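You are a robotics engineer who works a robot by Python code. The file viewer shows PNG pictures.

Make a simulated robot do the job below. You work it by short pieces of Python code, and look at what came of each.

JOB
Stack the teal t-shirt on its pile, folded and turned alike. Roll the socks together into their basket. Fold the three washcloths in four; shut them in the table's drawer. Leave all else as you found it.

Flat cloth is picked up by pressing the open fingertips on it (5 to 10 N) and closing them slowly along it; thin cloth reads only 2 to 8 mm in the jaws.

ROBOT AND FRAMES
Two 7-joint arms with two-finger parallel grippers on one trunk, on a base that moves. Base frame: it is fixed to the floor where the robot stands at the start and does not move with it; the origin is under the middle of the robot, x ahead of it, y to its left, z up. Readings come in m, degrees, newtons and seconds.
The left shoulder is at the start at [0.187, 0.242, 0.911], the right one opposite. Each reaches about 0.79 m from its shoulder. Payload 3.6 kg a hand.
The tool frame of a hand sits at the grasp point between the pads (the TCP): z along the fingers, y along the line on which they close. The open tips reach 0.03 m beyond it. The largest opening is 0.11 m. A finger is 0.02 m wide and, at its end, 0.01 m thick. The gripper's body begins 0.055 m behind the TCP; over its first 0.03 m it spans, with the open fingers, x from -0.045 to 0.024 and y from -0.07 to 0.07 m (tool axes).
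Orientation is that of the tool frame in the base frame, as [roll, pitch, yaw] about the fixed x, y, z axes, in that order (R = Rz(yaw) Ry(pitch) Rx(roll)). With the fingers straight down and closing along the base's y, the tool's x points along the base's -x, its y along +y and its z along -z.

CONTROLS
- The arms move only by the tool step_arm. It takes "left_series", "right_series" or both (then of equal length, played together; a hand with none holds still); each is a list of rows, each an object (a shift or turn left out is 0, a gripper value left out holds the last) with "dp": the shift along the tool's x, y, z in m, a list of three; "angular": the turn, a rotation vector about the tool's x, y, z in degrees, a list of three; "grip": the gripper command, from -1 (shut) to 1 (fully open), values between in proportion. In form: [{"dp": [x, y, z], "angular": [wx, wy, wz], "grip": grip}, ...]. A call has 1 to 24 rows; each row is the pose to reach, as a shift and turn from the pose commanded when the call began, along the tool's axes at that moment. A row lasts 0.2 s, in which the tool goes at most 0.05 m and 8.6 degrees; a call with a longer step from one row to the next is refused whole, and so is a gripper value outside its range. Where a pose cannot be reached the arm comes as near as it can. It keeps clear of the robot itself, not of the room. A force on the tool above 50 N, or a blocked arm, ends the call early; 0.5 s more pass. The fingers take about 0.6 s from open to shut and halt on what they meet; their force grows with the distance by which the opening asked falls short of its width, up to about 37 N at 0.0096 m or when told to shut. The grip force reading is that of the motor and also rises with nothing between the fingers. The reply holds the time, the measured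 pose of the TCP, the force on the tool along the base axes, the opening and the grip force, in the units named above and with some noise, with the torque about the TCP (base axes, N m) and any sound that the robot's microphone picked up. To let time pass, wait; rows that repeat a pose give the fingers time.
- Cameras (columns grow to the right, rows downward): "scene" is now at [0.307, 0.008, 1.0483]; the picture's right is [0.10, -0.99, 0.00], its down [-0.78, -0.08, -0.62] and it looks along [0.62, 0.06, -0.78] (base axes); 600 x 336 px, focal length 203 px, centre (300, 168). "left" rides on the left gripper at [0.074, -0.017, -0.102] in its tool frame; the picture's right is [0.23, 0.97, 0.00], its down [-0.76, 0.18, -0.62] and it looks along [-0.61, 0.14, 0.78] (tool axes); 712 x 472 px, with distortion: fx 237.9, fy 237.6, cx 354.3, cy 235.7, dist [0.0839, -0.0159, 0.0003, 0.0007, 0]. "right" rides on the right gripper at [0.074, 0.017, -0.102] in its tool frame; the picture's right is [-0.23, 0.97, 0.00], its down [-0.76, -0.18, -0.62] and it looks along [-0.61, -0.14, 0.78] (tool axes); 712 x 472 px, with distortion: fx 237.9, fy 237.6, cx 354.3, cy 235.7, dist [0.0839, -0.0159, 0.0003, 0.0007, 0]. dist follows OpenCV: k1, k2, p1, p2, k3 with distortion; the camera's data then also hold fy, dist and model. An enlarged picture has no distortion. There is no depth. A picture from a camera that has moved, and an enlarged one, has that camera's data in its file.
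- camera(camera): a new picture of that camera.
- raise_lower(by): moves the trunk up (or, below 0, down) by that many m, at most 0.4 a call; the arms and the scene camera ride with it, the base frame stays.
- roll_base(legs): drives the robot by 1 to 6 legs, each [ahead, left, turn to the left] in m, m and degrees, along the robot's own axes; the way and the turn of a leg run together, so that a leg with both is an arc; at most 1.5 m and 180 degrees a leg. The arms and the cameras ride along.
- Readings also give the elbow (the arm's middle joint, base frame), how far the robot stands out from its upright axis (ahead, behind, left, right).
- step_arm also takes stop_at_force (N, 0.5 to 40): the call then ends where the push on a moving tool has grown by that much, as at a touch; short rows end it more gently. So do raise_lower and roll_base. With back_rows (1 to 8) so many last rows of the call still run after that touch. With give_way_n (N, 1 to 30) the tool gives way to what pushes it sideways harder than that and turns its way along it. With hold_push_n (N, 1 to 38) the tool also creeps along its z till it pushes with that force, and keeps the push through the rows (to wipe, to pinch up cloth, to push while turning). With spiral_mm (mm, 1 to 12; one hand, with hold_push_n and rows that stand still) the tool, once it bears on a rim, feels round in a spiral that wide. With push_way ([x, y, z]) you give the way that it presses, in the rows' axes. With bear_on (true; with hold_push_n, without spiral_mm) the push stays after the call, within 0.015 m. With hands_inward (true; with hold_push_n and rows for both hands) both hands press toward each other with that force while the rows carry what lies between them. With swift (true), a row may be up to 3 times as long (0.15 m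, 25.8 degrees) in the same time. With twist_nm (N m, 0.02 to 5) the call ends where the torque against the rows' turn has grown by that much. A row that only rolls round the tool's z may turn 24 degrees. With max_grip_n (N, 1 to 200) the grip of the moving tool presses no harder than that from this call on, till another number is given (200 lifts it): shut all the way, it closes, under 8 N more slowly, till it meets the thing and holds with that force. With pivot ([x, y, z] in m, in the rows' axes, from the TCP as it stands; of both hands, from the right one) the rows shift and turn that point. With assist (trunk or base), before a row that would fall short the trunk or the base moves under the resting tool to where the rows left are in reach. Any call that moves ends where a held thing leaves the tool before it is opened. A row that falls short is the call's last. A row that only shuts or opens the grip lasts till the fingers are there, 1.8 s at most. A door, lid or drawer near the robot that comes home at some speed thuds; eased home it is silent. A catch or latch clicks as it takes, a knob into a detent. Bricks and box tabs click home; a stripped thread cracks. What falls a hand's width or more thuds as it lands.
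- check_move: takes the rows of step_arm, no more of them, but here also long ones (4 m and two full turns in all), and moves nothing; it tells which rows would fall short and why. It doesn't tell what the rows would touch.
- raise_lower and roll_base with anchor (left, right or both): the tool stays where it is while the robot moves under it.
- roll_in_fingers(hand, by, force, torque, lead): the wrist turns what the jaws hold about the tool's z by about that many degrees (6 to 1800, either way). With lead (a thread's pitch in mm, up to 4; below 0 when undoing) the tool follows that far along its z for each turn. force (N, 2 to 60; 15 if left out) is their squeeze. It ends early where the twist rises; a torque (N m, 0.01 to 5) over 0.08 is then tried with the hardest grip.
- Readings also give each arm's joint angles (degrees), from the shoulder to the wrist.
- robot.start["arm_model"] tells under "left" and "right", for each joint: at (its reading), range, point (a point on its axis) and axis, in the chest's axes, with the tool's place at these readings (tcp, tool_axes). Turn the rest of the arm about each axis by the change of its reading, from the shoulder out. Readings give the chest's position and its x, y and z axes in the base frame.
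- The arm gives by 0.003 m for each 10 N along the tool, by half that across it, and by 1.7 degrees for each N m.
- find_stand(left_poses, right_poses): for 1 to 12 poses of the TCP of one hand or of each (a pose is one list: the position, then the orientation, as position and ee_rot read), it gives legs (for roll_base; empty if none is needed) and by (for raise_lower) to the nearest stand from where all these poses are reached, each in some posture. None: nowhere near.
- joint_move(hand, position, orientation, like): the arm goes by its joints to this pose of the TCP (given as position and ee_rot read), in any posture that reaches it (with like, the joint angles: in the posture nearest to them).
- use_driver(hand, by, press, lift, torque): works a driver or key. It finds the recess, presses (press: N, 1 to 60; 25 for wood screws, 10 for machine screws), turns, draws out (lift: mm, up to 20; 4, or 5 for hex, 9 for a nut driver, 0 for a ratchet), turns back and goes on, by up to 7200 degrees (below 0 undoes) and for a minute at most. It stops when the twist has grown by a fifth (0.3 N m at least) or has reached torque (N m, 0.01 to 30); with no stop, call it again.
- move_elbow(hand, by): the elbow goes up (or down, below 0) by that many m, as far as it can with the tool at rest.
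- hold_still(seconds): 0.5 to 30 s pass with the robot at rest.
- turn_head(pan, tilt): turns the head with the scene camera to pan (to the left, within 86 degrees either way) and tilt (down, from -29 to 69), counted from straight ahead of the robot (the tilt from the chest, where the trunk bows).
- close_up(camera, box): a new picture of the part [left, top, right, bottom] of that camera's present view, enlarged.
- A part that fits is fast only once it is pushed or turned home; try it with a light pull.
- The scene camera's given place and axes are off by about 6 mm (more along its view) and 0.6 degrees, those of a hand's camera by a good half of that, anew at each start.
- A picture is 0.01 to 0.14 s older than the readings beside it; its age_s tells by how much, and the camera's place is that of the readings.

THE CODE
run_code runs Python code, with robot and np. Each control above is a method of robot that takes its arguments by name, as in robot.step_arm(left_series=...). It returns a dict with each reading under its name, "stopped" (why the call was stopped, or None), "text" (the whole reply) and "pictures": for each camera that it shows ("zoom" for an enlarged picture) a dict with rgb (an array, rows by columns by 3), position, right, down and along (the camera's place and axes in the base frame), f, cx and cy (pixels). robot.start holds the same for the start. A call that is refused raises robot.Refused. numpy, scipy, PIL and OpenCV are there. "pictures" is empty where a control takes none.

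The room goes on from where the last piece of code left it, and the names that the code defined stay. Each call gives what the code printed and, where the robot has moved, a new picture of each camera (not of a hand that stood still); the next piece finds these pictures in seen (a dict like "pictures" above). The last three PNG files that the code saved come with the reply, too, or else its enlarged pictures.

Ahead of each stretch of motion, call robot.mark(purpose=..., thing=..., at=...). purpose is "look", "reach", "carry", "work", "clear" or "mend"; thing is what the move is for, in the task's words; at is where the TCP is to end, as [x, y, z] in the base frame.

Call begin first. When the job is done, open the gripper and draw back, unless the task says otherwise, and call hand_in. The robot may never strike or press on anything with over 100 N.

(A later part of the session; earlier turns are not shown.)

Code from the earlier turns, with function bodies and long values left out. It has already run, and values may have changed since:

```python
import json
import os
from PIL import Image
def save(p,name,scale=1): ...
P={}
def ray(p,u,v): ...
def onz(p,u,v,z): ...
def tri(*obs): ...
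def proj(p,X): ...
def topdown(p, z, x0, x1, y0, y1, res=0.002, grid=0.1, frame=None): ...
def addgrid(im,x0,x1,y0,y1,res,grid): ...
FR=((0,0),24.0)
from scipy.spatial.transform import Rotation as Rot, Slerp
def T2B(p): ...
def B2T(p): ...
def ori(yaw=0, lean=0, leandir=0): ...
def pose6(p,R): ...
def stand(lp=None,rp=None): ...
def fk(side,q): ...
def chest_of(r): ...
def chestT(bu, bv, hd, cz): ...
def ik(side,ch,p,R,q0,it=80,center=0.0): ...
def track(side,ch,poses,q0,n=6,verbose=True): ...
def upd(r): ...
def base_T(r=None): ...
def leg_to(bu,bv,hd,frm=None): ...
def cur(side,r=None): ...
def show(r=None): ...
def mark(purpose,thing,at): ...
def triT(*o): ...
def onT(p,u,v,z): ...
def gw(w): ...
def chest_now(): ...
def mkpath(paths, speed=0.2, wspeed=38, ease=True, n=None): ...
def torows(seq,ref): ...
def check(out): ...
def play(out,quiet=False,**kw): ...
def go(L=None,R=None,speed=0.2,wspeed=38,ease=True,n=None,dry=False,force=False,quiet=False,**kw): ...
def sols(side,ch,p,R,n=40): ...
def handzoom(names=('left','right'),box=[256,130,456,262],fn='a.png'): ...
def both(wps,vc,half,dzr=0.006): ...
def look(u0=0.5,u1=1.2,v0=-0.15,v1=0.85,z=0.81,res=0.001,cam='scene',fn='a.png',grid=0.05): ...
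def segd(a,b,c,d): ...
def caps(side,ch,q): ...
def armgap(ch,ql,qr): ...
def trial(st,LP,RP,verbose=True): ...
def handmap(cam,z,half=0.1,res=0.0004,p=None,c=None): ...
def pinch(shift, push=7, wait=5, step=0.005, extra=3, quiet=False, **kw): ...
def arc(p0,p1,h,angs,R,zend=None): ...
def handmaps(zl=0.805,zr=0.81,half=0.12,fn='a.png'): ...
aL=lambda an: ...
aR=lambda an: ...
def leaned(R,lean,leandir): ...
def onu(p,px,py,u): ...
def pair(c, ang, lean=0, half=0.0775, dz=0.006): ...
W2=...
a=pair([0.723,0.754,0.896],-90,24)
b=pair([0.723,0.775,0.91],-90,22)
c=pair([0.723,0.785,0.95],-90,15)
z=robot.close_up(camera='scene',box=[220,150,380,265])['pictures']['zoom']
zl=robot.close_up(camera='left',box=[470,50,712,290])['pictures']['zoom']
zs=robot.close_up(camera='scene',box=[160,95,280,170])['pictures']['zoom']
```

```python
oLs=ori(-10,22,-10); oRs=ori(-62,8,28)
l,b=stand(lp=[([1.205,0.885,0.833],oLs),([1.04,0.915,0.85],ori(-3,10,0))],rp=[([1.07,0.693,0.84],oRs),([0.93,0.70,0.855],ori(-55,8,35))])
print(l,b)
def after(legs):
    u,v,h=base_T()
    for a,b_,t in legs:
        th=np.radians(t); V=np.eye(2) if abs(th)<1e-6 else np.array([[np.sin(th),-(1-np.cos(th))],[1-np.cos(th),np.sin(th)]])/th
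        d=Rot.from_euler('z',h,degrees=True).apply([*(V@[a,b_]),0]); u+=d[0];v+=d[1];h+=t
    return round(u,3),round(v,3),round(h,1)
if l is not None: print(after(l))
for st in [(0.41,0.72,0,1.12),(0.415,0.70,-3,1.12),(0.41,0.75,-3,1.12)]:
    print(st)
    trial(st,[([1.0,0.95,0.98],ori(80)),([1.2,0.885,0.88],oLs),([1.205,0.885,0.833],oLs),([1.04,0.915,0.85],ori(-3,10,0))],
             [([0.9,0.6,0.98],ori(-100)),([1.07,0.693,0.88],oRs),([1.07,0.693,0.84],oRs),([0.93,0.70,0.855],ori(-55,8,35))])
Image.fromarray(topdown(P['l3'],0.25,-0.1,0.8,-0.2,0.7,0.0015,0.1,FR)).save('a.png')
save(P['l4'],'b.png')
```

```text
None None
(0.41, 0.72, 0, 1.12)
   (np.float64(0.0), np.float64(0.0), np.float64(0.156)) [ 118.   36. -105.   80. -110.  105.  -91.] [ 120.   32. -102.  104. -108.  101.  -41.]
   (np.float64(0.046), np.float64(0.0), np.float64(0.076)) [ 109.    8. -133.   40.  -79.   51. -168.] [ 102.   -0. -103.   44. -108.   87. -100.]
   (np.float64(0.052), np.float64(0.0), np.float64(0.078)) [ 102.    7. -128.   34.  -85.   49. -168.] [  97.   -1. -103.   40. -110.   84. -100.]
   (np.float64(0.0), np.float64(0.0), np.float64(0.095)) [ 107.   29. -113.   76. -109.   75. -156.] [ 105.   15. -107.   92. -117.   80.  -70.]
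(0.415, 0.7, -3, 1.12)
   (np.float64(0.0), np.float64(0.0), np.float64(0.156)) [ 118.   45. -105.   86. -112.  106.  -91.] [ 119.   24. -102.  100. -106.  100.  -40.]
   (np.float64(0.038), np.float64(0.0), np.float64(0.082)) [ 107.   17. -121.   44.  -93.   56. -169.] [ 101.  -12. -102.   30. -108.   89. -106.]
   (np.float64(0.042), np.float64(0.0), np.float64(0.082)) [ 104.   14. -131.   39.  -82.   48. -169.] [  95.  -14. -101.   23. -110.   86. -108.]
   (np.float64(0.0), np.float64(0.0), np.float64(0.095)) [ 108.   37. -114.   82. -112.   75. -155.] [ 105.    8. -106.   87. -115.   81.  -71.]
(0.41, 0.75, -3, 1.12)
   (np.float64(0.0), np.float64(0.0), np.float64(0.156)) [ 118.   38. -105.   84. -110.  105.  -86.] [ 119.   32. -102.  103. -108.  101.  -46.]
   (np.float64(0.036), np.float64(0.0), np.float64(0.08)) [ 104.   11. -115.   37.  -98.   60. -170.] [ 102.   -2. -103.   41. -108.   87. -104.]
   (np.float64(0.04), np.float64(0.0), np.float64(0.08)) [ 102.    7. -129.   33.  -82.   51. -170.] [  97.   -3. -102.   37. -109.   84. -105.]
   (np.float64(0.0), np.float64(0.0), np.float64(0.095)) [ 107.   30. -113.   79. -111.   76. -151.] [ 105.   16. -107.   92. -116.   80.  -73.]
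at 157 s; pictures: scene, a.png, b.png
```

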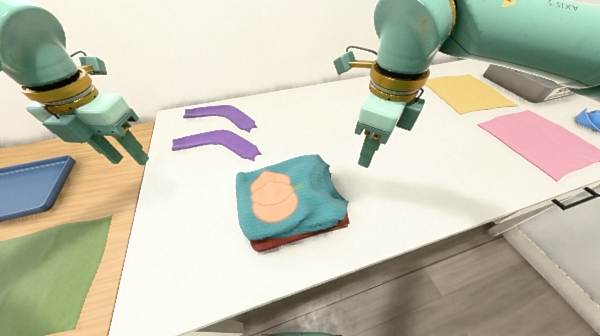

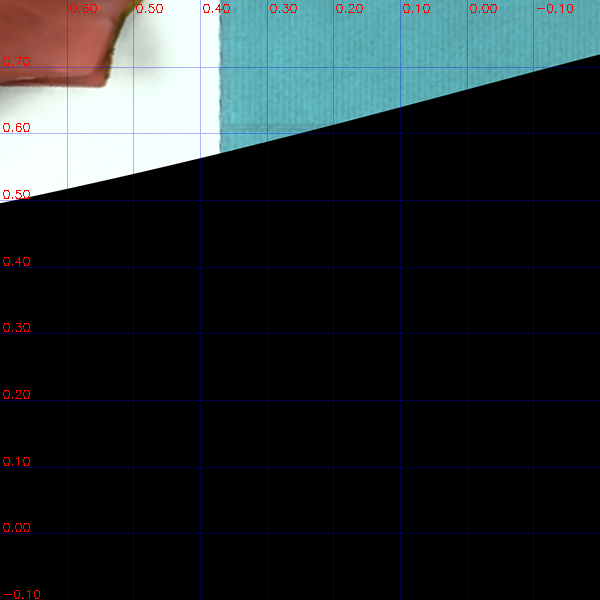

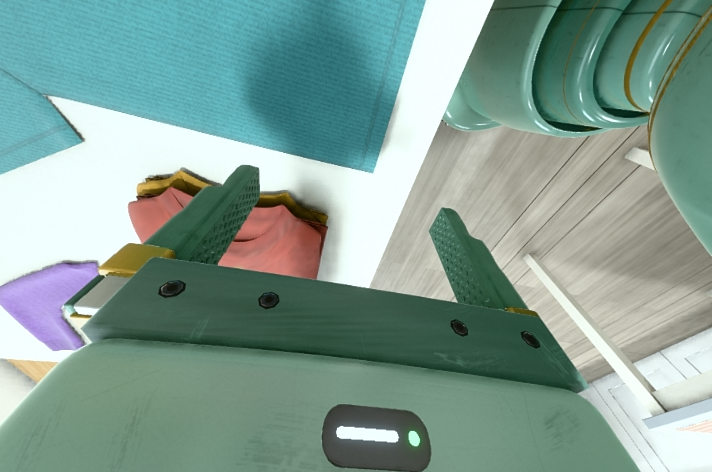

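```python
for ll,lr in((30,8),(38,15),(45,25)):
    oLs=ori(170,ll,-10); oRs=ori(-62,lr,28)
    l,b=stand(lp=[([1.2,0.885,0.833],oLs)],rp=[([1.07,0.693,0.84],oRs)])
    print(ll,lr,l,b, None if l is None else after(l))
oLs=ori(170,32,-10); oRs=ori(-62,9,28)
for st in [(0.40,0.69,3,1.12),(0.405,0.66,5,1.12),(0.39,0.66,8,1.12)]:
    print(st)
    trial(st,[([1.0,0.95,0.98],ori(160)),([1.19,0.885,0.88],oLs),([1.195,0.885,0.833],oLs),([1.04,0.915,0.85],ori(177,10,0))],
             [([0.9,0.6,0.98],ori(-100)),([1.07,0.693,0.88],oRs),([1.07,0.693,0.84],oRs),([0.93,0.70,0.855],ori(-55,8,35))])
print(sorted(os.listdir('pics'))[-10:],len(os.listdir('pics')))
```

```text
30 8 None None None
38 15 None None None
45 25 None None None
(0.4, 0.69, 3, 1.12)
   (np.float64(0.0), np.float64(0.0), np.float64(0.177)) [ 117.   32. -105.   72. -110.  106.  -18.] [ 119.   31. -102.  103. -108.  101.  -38.]
   (np.float64(0.009), np.float64(0.0), np.float64(0.074)) [  96.    2.  -95.   16. -104.   58.  -13.] [ 102.   -1. -103.   41. -108.   86.  -98.]
   (np.float64(0.027), np.float64(0.0), np.float64(0.074)) [  91.   -4. -107.    4.  -83.   53.  -21.] [  97.   -2. -102.   37. -110.   83.  -99.]
   (np.float64(0.058), np.float64(0.0), np.float64(0.094)) [  95.   -3.  -98.    4. -113.   96.  -27.] [ 105.   14. -107.   90. -116.   81.  -68.]
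(0.405, 0.66, 5, 1.12)
   (np.float64(0.0), np.float64(0.0), np.float64(0.177)) [ 116.   32. -105.   70. -110.  106.  -22.] [ 120.   29. -102.  103. -107.  101.  -34.]
   (np.float64(0.011), np.float64(0.0), np.float64(0.073)) [  95.    0.  -93.   13. -102.   58.  -19.] [ 102.   -1. -103.   42. -109.   86.  -95.]
   (np.float64(0.03), np.float64(0.0), np.float64(0.072)) [  92.    3. -108.   18.  -87.   50.  -14.] [  97.   -2. -102.   39. -110.   83.  -95.]
   (np.float64(0.0), np.float64(0.0), np.float64(0.089)) [ 101.   27. -104.   67. -114.   81.   10.] [ 105.   12. -107.   89. -116.   81.  -65.]
(0.39, 0.66, 8, 1.12)
   (np.float64(0.0), np.float64(0.0), np.float64(0.177)) [ 115.   23. -105.   59. -108.  106.  -28.] [ 119.   33. -102.  103. -108.  102.  -35.]
   (np.float64(0.044), np.float64(0.0), np.float64(0.059)) [  95.   -6. -107.    6.  -83.   57.  -24.] [ 102.    3. -103.   42. -109.   86.  -96.]
   (np.float64(0.059), np.float64(0.0), np.float64(0.061)) [  90.   -5. -108.    6.  -79.   51.  -23.] [  97.    1. -102.   39. -110.   83.  -96.]
   (np.float64(0.034), np.float64(0.0), np.float64(0.093)) [  95.   -5.  -97.    6. -112.   91.  -27.] [ 105.   16. -107.   89. -117.   81.  -66.]
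['208_zoom.json', '208_zoom.png', '209_zoom.json', '209_zoom.png', '211_left.json', '211_left.png', '211_right.json', '211_right.png', '211_scene.json', '211_scene.png'] 384
at 157 s; pictures: scene
```

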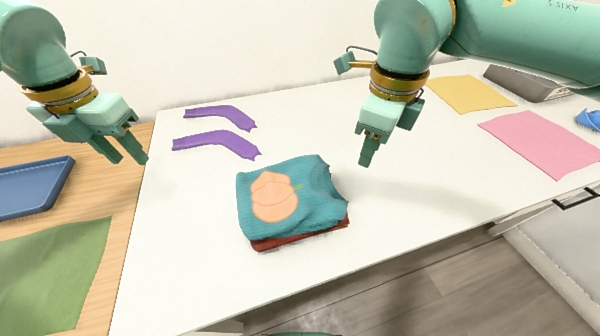

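```python
import glob
def loadpic(n):
    j=json.load(open(n+'.json')); p={k:(np.array(v) if isinstance(v,list) else v) for k,v in j.items()}; p['rgb']=np.array(Image.open(n+'.png').convert('RGB')); return p
c=[]
for f in sorted(glob.glob('pics/*_left.json'))+sorted(glob.glob('pics/*_right.json')):
    j=json.load(open(f))
    if j['position'][2]>1.35: c.append(f[:-5])
print(c)
pl=loadpic([x for x in c if 'left' in x][0]); pr=loadpic([x for x in c if 'right' in x][0])
Image.fromarray(np.hstack([topdown(p,0.15,-0.1,0.8,-0.2,0.7,0.0015,0.1,FR) for p in(pl,pr)])).save('a.png')
l,b=stand(rp=[([1.07,0.693,0.84],ori(-62,6,28)),([0.9,0.15,0.85],ori(-10))]); print(l,b, None if l is None else after(l))
l,b=stand(lp=[([1.05,0.915,0.84],ori(180))],rp=[([0.93,0.70,0.84],ori(-55,6,35))]); print(l,b, None if l is None else after(l))
```

```text
['pics/062_left', 'pics/062_right']
[[0.15, -0.075, 0.0], [0.0, 0.0, 60.0]] 0.0 (np.float64(0.411), np.float64(0.628), 41.8)
[[0.15, -0.075, 0.0], [0.0, 0.0, 15.0]] 0.0 (np.float64(0.411), np.float64(0.628), -3.2)
at 157 s; pictures: scene, a.png
```

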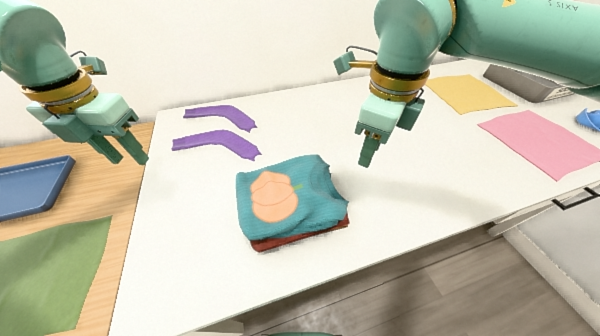

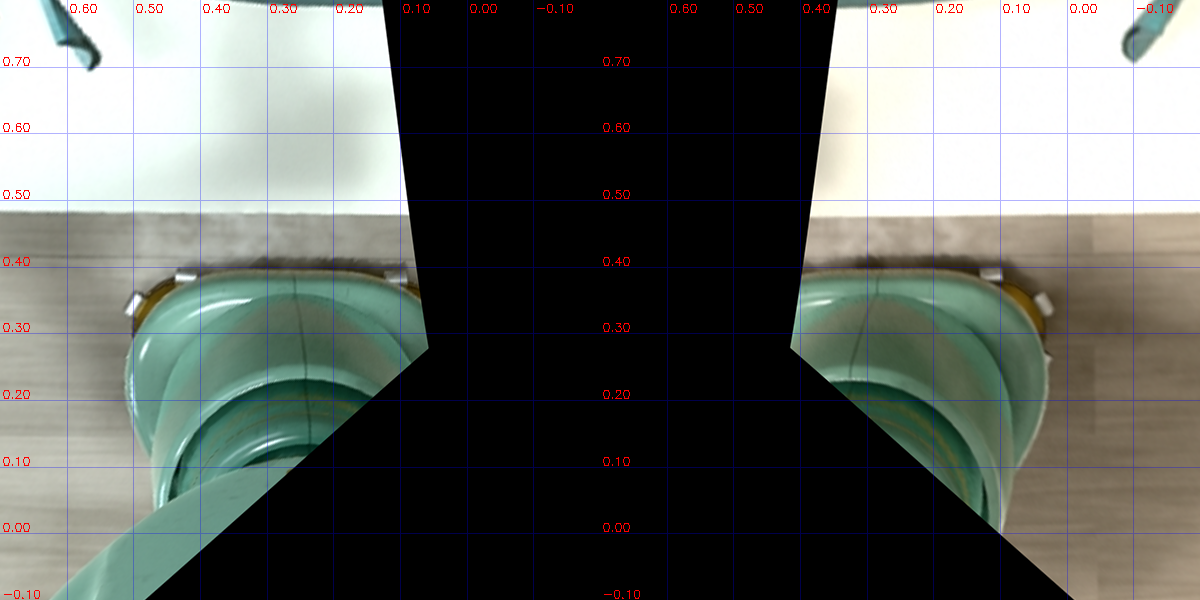

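```python
mark('reach','socks',[1.068,0.69,0.885])
upd(robot.roll_base(legs=[leg_to(0.40,0.645,20)])); show()
oRs=ori(-62,4,28)
go(R=[([1.0,0.69,0.97],ori(-75,2,28),0.045),([1.068,0.69,0.885],oRs,0.045)])
Image.fromarray(handmap('right',0.815,0.12,0.0003)).save('a.png')
```

```text
t 159.2 stopped: None base [ 0.399  0.652 20.7  ] chest z 1.1201
  left [0.7042 1.1187 0.9999] z [-0.  0. -1.] x [ 0.95  0.31 -0.  ] F [ 0.2 -0.3 -0.2] w 0.0411 gf 0.0 q [112, 68, -87, 116, -125, 123, 2]
  right [0.8626 0.6958 1.0201] z [-0.  0. -1.] x [0.2  0.98 0.  ] F [-0.2 -0.2  0.2] w 0.0389 gf 0.1 q [111, 34, -82, 112, -121, 122, -21]
t 161.2 stopped: None base [ 0.399  0.652 20.7  ] chest z 1.1202
  left [0.7039 1.1187 1.0002] z [-0.  0. -1.] x [ 0.95  0.31 -0.  ] F [ 0.4 -0.2 -0.3] w 0.0411 gf 0.2 q [112, 68, -87, 116, -125, 123, 2]
  right [1.0675 0.6899 0.885 ] z [ 0.06  0.03 -1.  ] x [-0.47  0.88  0.  ] F [-0.3 -0.4  0.3] w 0.0451 gf 0.0 q [101, 28, -96, 68, -120, 96, -86]
  >> right joints allow a turn about the tool's z of: [270.0, -90.0]
at 161 s; pictures: scene, right, left, a.png
```

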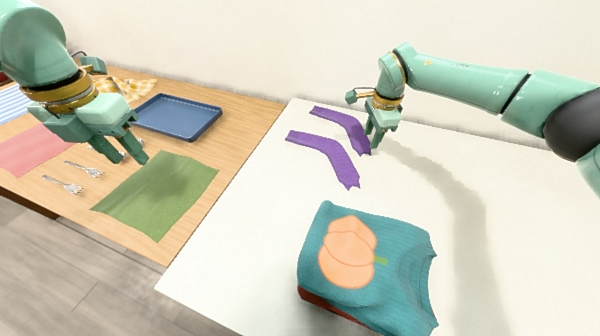

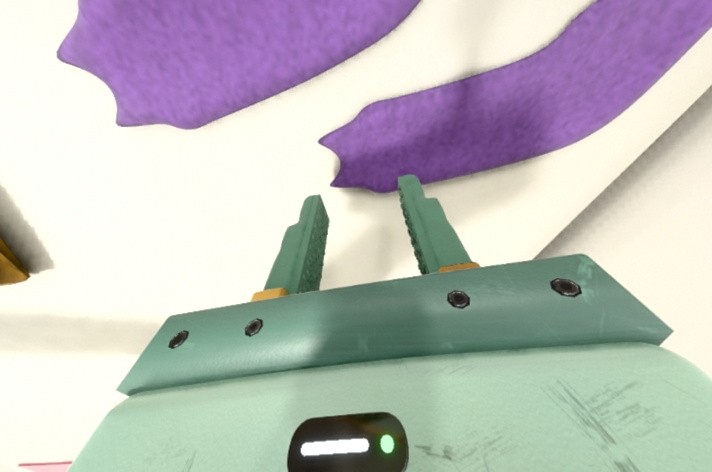

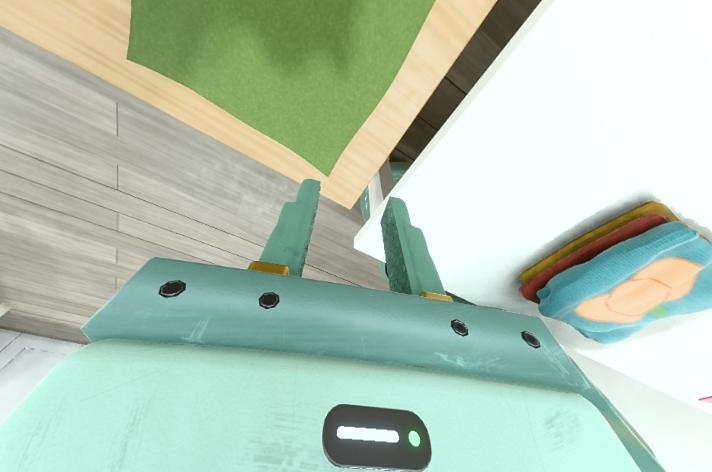

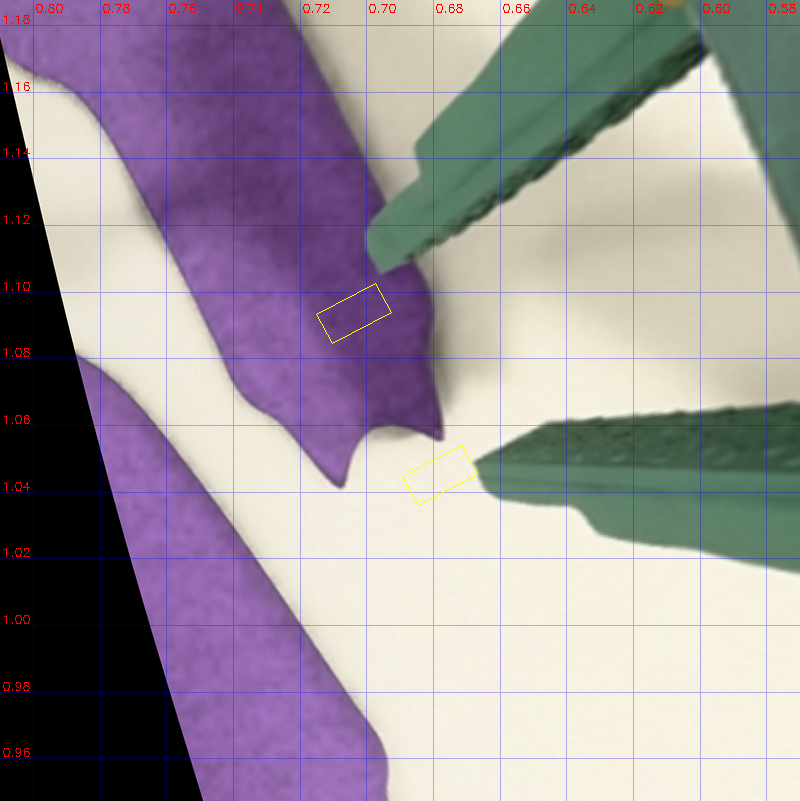

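```python
go(R=[([1.073,0.699,0.85],oRs)],speed=0.07,quiet=True)
mark('carry','socks',[0.88,0.09,0.85])
d=np.array([0.89,0.454,0])
pinch({'right':d*0.018},wait=6)
handzoom(('right',))
```

```text
t 165.9 stopped: None base [ 0.399  0.652 20.7  ] chest z 1.1202
  left [0.7033 1.1187 1.0002] z [-0.  0. -1.] x [ 0.95  0.31 -0.  ] F [ 0.1  0.1 -0.5] w 0.0411 gf 0.0 q [112, 68, -87, 116, -125, 123, 2]
  right [1.0896 0.7078 0.8383] z [ 0.06  0.03 -1.  ] x [-0.47  0.88 -0.  ] F [-1.9 -1.7  7.3] w 0.0041 gf 8.1 q [96, 20, -96, 53, -119, 91, -91]
  >> right joints allow a turn about the tool's z of: [280.0, -80.0]
at 166 s; pictures: scene, right, a.png
```

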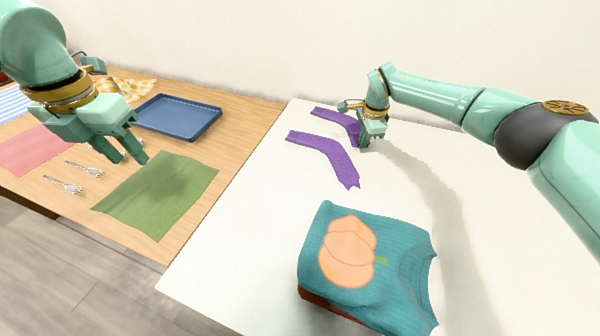

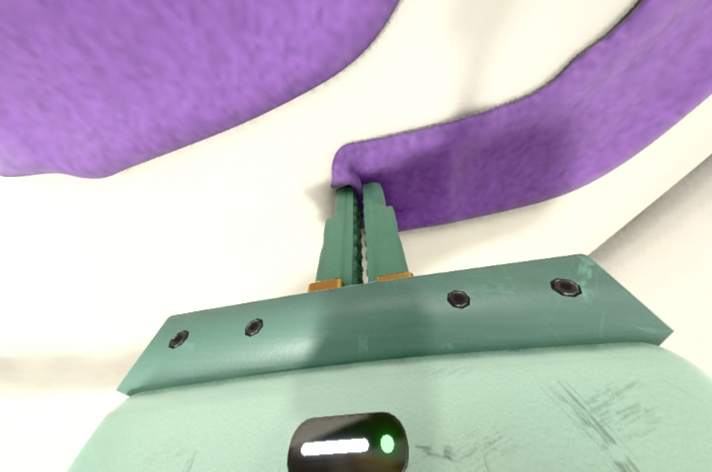

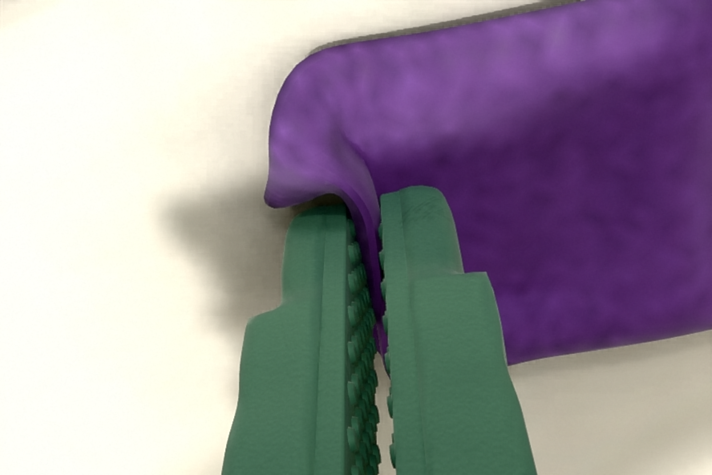

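```python
go(R=[([1.083,0.68,0.852],ori(-55,4,28)),([1.04,0.50,0.855],ori(-40)),([0.95,0.31,0.855],ori(-45)),([0.885,0.18,0.853],ori(-38)),([0.87,0.085,0.846],ori(-28))],speed=0.16)
P['s11']=look(0.6,1.3,-0.05,1.0,res=0.001,z=0.812)
```

```text
rows 22 check: right hand would fall short: row 21, 22 (row 21: joint 7 at its end (1 is at the shoulder); short by 0.011 m and 1.0 degrees; another posture of the arm reaches the last pose; with assist the robot looks for a place from which the rows are in reach)
Traceback (most recent call last):
  File "code63", line 2, in <module>
    go(R=[([1.083,0.68,0.852],ori(-55,4,28)),([1.04,0.50,0.855],ori(-40)),([0.95,0.31,0.855],ori(-45)),([0.885,0.18,0.853],ori(-38)),([0.87,0.085,0.846],ori(-28))],speed=0.16)
    ~~^^^^^^^^^^^^^^^^^^^^^^^^^^^^^^^^^^^^^^^^^^^^^^^^^^^^^^^^^^^^^^^^^^^^^^^^^^^^^^^^^^^^^^^^^^^^^^^^^^^^^^^^^^^^^^^^^^^^^^^^^^^^^^^^^^^^^^^^^^^^^^^^^^^^^^^^^^^^^^^^^^^^^^^^^
  File "code15", line 56, in go
    if not ok and not force: raise RuntimeError('not in reach')
                             ^^^^^^^^^^^^^^^^^^^^^^^^^^^^^^^^^^
RuntimeError: not in reach
at 166 s; pictures: scene
```

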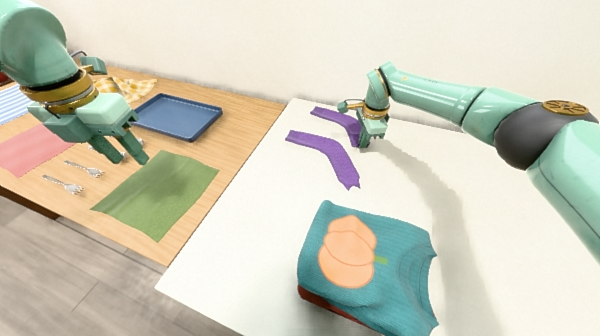

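```python
go(R=[([1.083,0.68,0.852],ori(-55,4,28)),([1.05,0.53,0.855],ori(-38)),([1.02,0.42,0.855],ori(-28))],speed=0.16)
upd(robot.roll_base(legs=[leg_to(0.405,0.645,-3)])); show()
go(R=[([0.872,0.13,0.85],ori(-38)),([0.868,0.075,0.846],ori(-30))],speed=0.12)
P['s11']=look(0.6,1.3,-0.05,1.0,res=0.001,z=0.812)
```

```text
t 168.7 stopped: None base [ 0.399  0.652 20.7  ] chest z 1.1201
  left [0.7042 1.1186 1.0001] z [-0.  0. -1.] x [ 0.95  0.31 -0.  ] F [ 0.3 -0.3  0. ] w 0.0411 gf 0.1 q [112, 68, -87, 116, -125, 123, 2]
  right [1.0216 0.4199 0.8514] z [-0.  0. -1.] x [-0.89  0.46  0.01] F [-0.3 -0.1  0.2] w 0.0041 gf 8.4 q [103, 70, -104, 94, -118, 91, -134]
  >> right joints allow a turn about the tool's z of: [310.0, -40.0]
t 170.4 stopped: None base [ 0.408  0.644 -3.7  ] chest z 1.1203
  left [0.8763 0.9464 1.    ] z [-0.  0. -1.] x [ 0.99 -0.11 -0.  ] F [-0.2 -0.1 -0.1] w 0.0411 gf 0.1 q [112, 68, -87, 116, -125, 123, 2]
  right [0.876  0.1786 0.8523] z [-0.  0. -1.] x [-0.61  0.79  0.  ] F [-0.4 -0.2  0.3] w 0.0041 gf 8.5 q [103, 70, -104, 94, -118, 91, -134]
t 173.2 stopped: None base [ 0.408  0.644 -3.7  ] chest z 1.12
  left [0.8766 0.9455 1.0001] z [-0.  0. -1.] x [ 0.99 -0.11 -0.  ] F [-0.3 -0.3 -0.1] w 0.0411 gf 0.0 q [112, 68, -87, 116, -125, 123, 2]
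  right [0.8688 0.0754 0.8452] z [-0. -0. -1.] x [-0.87  0.5   0.  ] F [-0.2 -0.2  0.2] w 0.0041 gf 8.1 q [127, 67, -142, 78, -94, 76, -172]
  >> right joints allow a turn about the tool's z of: [340.0, 0.0]
at 173 s; pictures: scene, right, left, a.png
```

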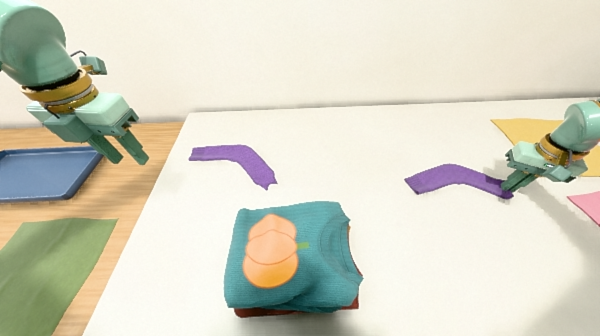

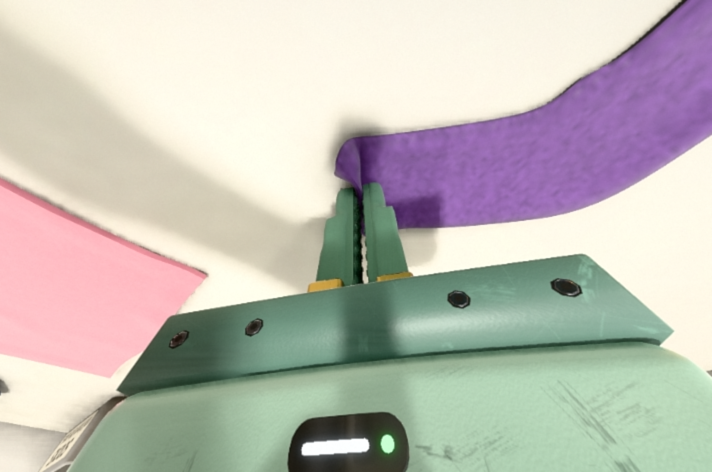

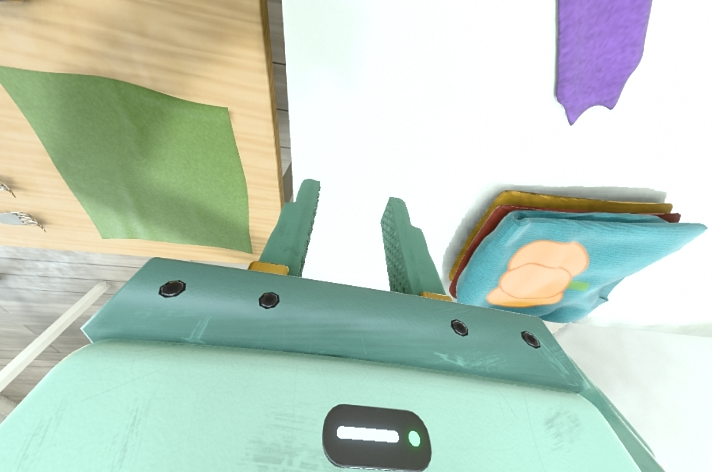

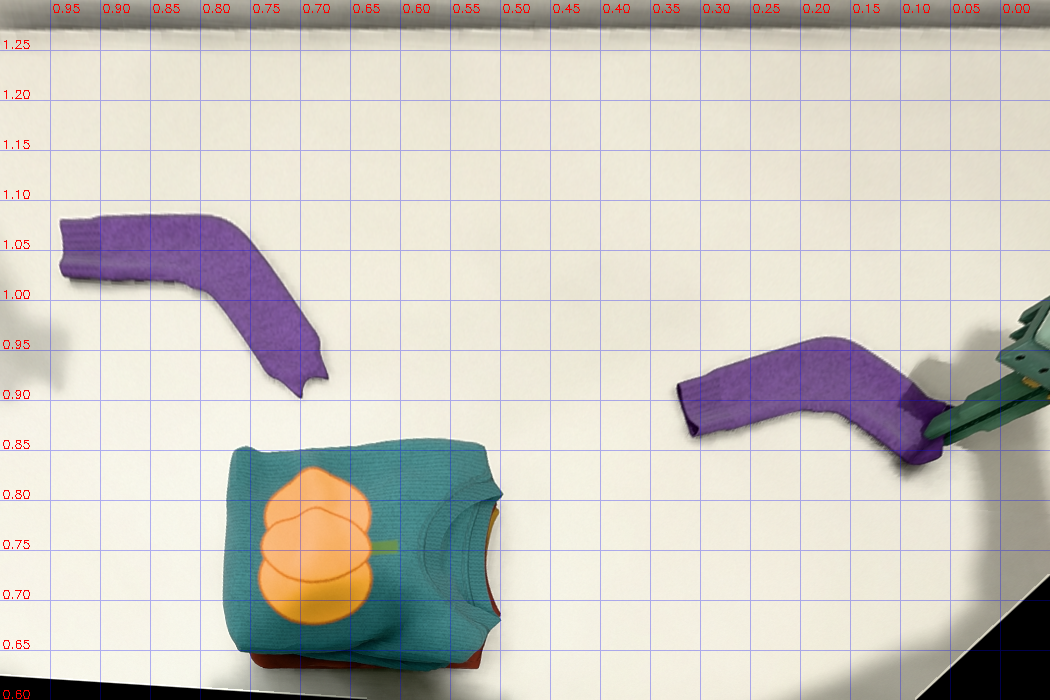

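```python
mark('clear','socks',[0.86,0.06,0.89])
go(R=[([0.868,0.0745,0.847],ori(-32),0.025),([0.861,0.063,0.862],ori(-36)),([0.86,0.075,0.90],ori(-42),0.045)],speed=0.12,quiet=True)
mark('reach','socks',[0.925,0.70,0.885])
go(L=[([0.95,0.935,0.97],ori(178),0.045),([1.02,0.925,0.93],ori(180)),([1.05,0.92,0.88],ori(180))],
   R=[([0.91,0.35,0.96],ori(-50),0.045),([0.935,0.62,0.95],ori(-55)),([0.932,0.705,0.89],ori(-55,4,35))],speed=0.22)
handmaps(0.81,0.815)
z=robot.close_up(camera='scene',box=[395,140,545,225])['pictures']['zoom']; save(z,'b.png',2)
```

```text
t 178.9 stopped: None base [ 0.408  0.644 -3.7  ] chest z 1.1206
  left [1.0496 0.9201 0.8794] z [ 0.  0. -1.] x [ 1.   -0.01  0.  ] F [-0.1  0.  -0.1] w 0.0442 gf 0.0 q [96, 40, -88, 67, -126, 104, -2]
  right [0.9327 0.705  0.889 ] z [ 0.05  0.04 -1.  ] x [-0.57  0.82  0.01] F [-0.4 -0.4  0.4] w 0.0451 gf 0.2 q [106, -7, -103, 68, -110, 90, -81]
  >> left joints allow a turn about the tool's z of: [170.0, -190.0]
  >> right joints allow a turn about the tool's z of: [270.0, -90.0]
at 179 s; pictures: scene, right, left, a.png, b.png
```

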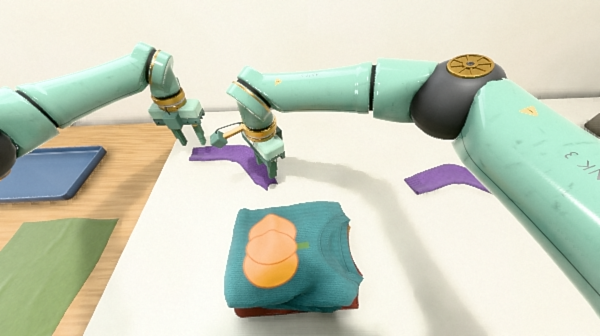

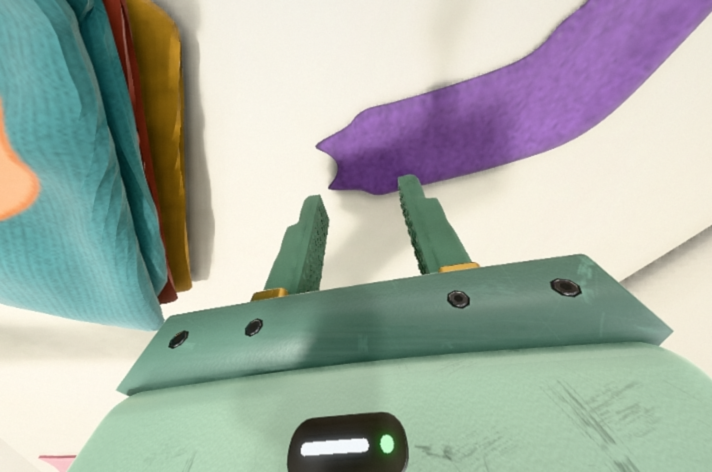

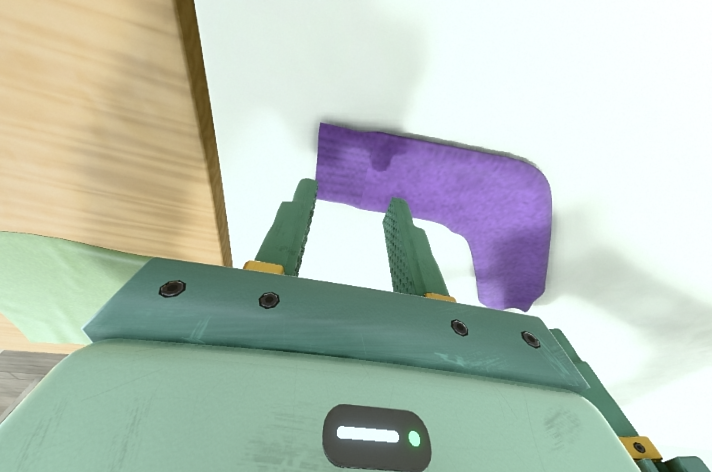

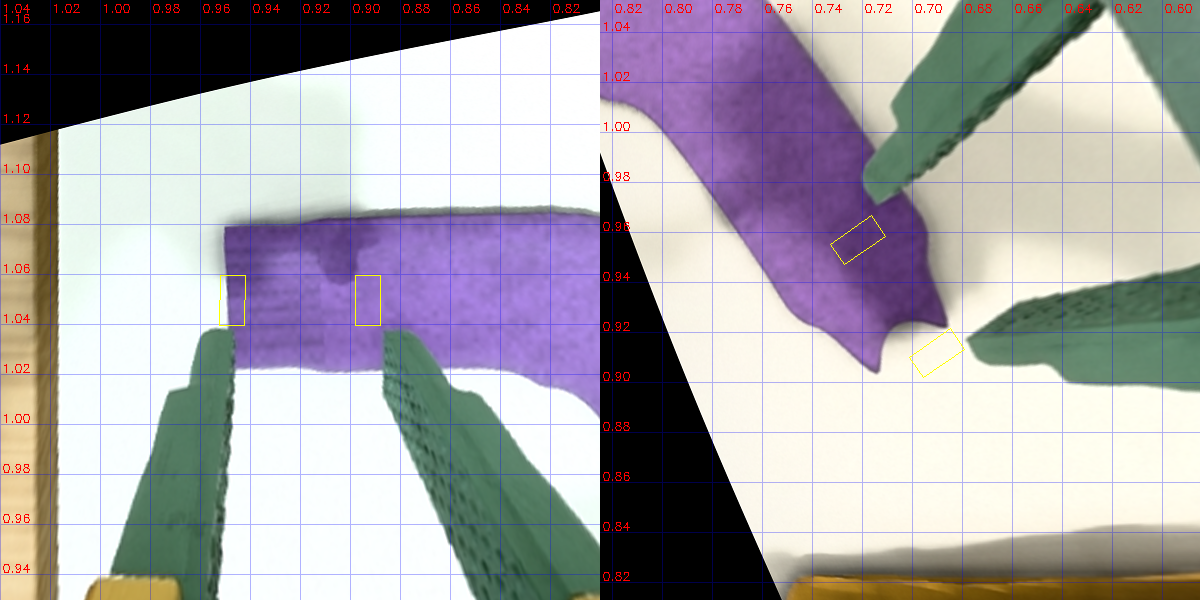

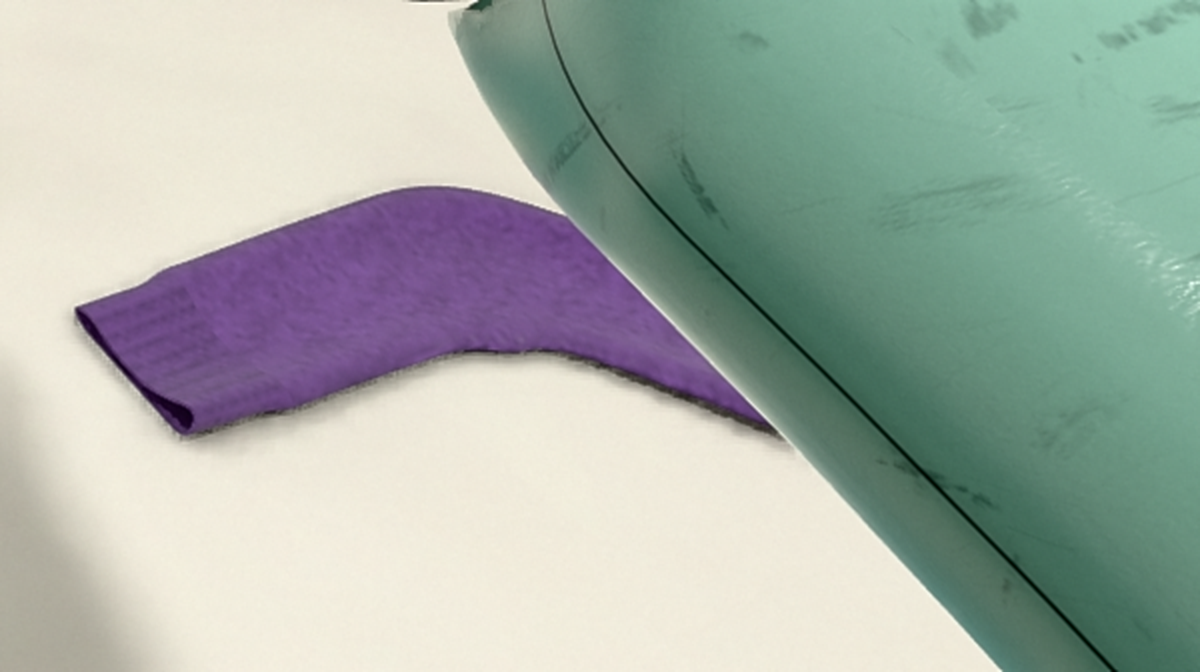

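```python
oLc=ori(180,3,-90); oRt=ori(-55,4,35)
go(L=[([1.051,0.931,0.843],oLc)],R=[([0.937,0.710,0.849],oRt)],speed=0.07,quiet=True)
mark('carry','socks',[0.87,0.075,0.85])
pinch({'left':[0,-0.018,0],'right':np.array([0.82,0.57,0])*0.018},wait=6)
handzoom()
```

```text
t 184.0 stopped: None base [ 0.408  0.644 -3.7  ] chest z 1.1208
  left [1.0514 0.9127 0.831 ] z [ 0.   -0.06 -1.  ] x [ 1.  0. -0.] F [-0.4  1.1  5. ] w 0.0044 gf 6.1 q [90, 38, -86, 63, -124, 97, -2]
  right [0.9523 0.7206 0.8374] z [ 0.06  0.03 -1.  ] x [-0.58  0.82 -0.01] F [-1.8 -1.7  8.3] w 0.0027 gf 36.7 q [100, -13, -106, 54, -110, 86, -86]
  >> left joints allow a turn about the tool's z of: [170.0, -190.0]
  >> right joints allow a turn about the tool's z of: [270.0, -80.0]
at 184 s; pictures: scene, right, left, a.png
```

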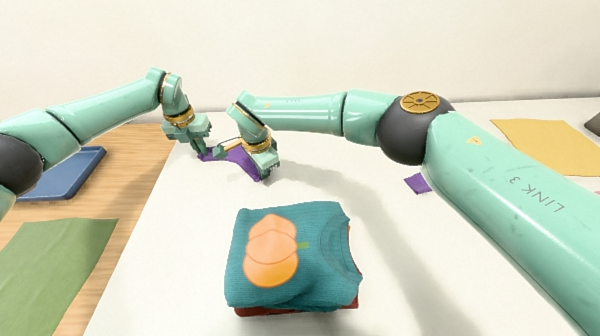

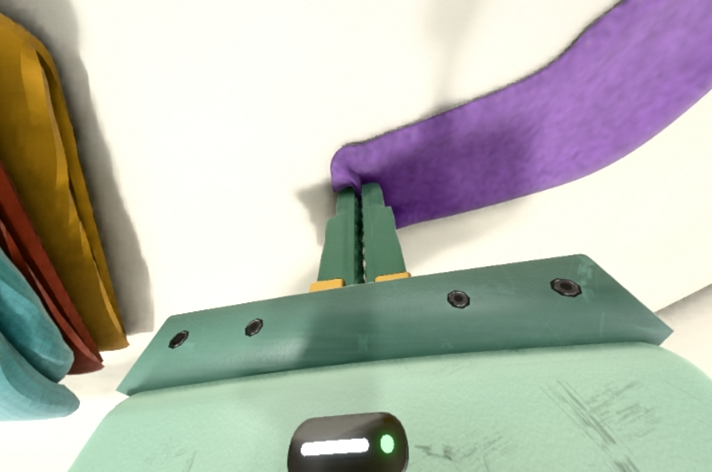

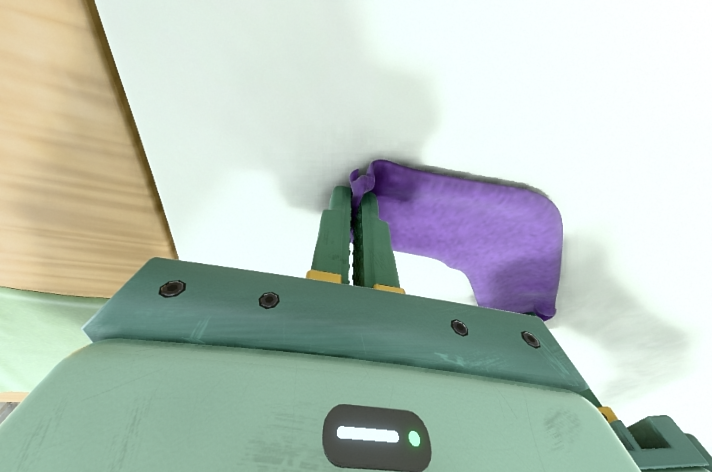

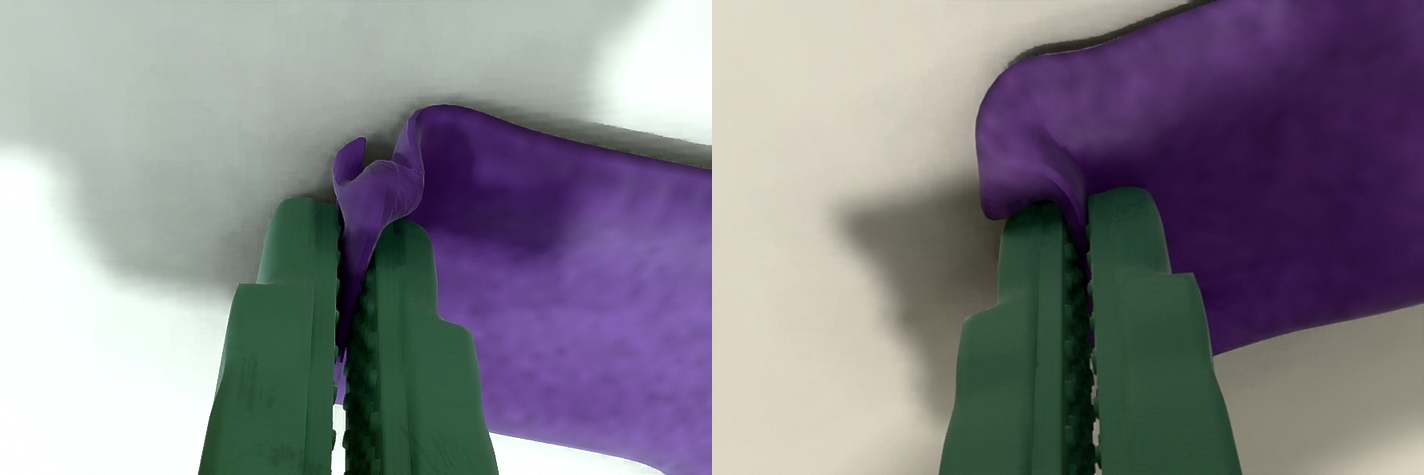

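```python
go(L=[([1.053,0.913,0.925],oLc)],R=[([0.954,0.721,0.931],oRt)],speed=0.12,quiet=True)
upd(robot.roll_base(legs=[leg_to(0.38,0.33,0)])); show()
Rq=Rot.from_euler('z',18.5,degrees=True)
go(L=[([0.935,0.285,0.925],Rq*oLc)],R=[([0.902,0.073,0.931],Rq*oRt)],speed=0.18)
P['s12']=look(0.7,1.15,-0.05,0.45,res=0.0006,z=0.812)
```

```text
t 188.0 stopped: None base [0.377 0.324 0.2  ] chest z 1.1207
  left [1.0045 0.6399 0.9218] z [ 0.01 -0.05 -1.  ] x [1.   0.07 0.  ] F [ 0.1 -0.  -0.3] w 0.0044 gf 5.5 q [101, 40, -88, 66, -124, 108, -4]
  right [0.9201 0.4412 0.928 ] z [ 0.06  0.05 -1.  ] x [-0.63  0.78  0.  ] F [-0.5 -0.3  0.3] w 0.0027 gf 36.8 q [110, -12, -103, 58, -106, 94, -89]
t 190.9 stopped: None base [0.377 0.324 0.2  ] chest z 1.1207
  left [0.9345 0.2848 0.9251] z [ 0.02 -0.06 -1.  ] x [ 0.95  0.32 -0.  ] F [ 0.3 -0.3  0. ] w 0.0044 gf 6.1 q [98, 1, -84, 67, -131, 110, 49]
  right [0.9017 0.0728 0.9312] z [ 0.04  0.05 -1.  ] x [-0.8  0.6 -0. ] F [-0.5  0.1  0.2] w 0.0027 gf 36.9 q [120, 51, -113, 104, -107, 89, -119]
  >> left joints allow a turn about the tool's z of: [220.0, -140.0]
  >> right joints allow a turn about the tool's z of: [320.0, -50.0]
at 191 s; pictures: scene, right, left, a.png
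```

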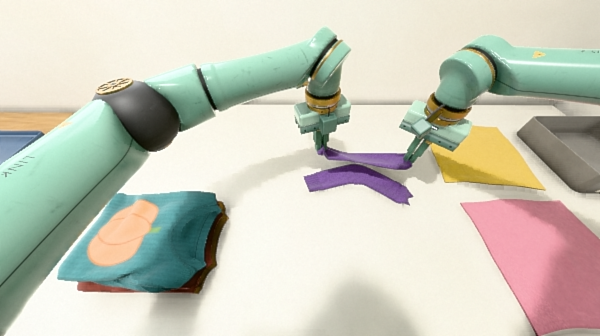

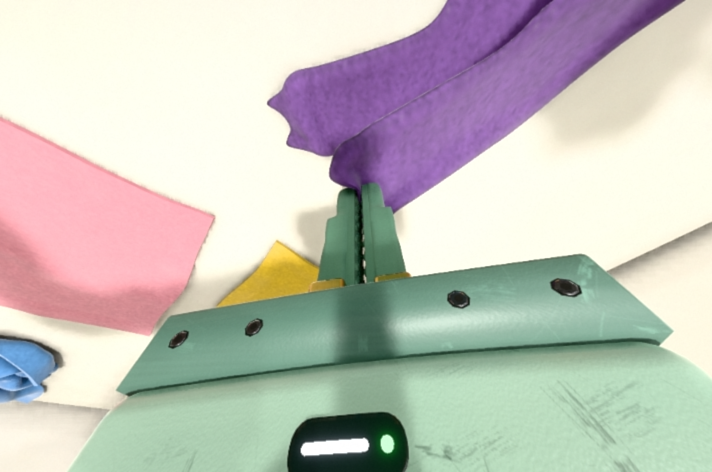

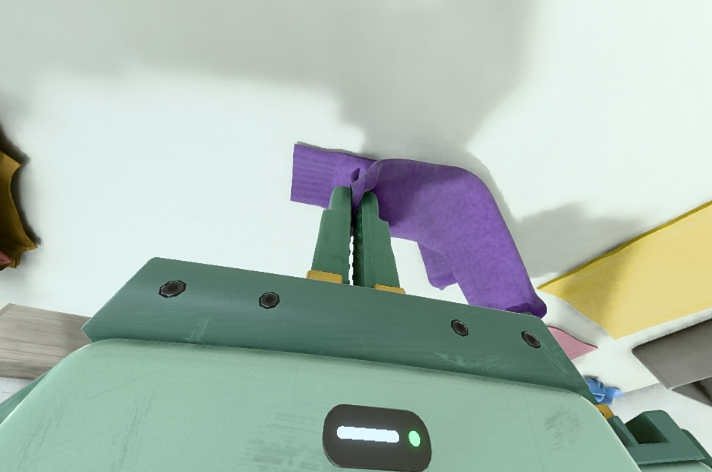

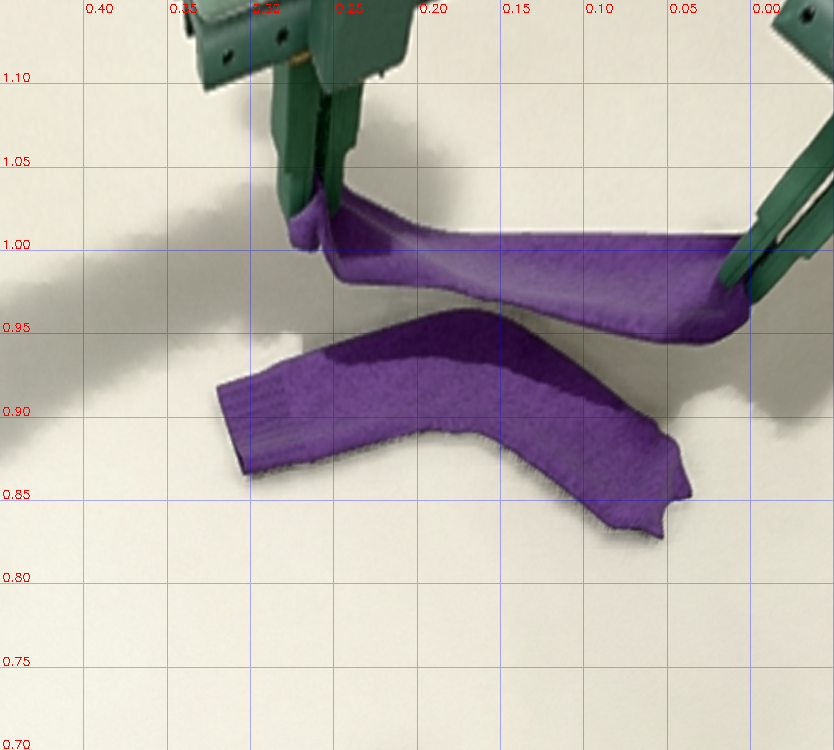

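```python
toe=onT(seen['right'],286,121,0.813); t1=onT(seen['right'],268,103,0.813); t2=onT(seen['right'],288,145,0.813)
c1=onT(seen['left'],295,144,0.809); c2=onT(seen['left'],291,200,0.812)
print(toe,t1,t2,c1,c2)
```

```text
[0.8472 0.0609 0.813 ] [0.8303 0.0632 0.813 ] [0.8581 0.0451 0.813 ] [0.9161 0.3265 0.809 ] [0.8638 0.3088 0.812 ]
at 191 s; pictures: none, as the robot has not moved
```

```python
go(L=[([0.925,0.291,0.885],Rq*oLc),([0.910,0.291,0.858],),([0.902,0.291,0.843],)],R=[([0.893,0.084,0.891],Rq*oRt),([0.878,0.085,0.864],),([0.870,0.085,0.849],)],speed=0.07)
P['s12']=look(0.7,1.15,-0.05,0.45,res=0.0006,z=0.815)
```

```text
t 193.0 stopped: None base [0.377 0.324 0.2  ] chest z 1.1208
  left [0.9016 0.2916 0.8431] z [ 0.02 -0.05 -1.  ] x [0.95 0.32 0.  ] F [ 0.3 -0.1 -0.2] w 0.0044 gf 6.3 q [88, 4, -86, 76, -137, 105, 57]
  right [0.8695 0.0848 0.8492] z [ 0.04  0.06 -1.  ] x [-0.8   0.59  0.  ] F [-0.3 -0.2  0.5] w 0.0027 gf 36.7 q [110, 52, -114, 110, -115, 79, -108]
  >> left joints allow a turn about the tool's z of: [240.0, -130.0]
  >> right joints allow a turn about the tool's z of: [310.0, -70.0]
at 193 s; pictures: scene, right, left, a.png
```

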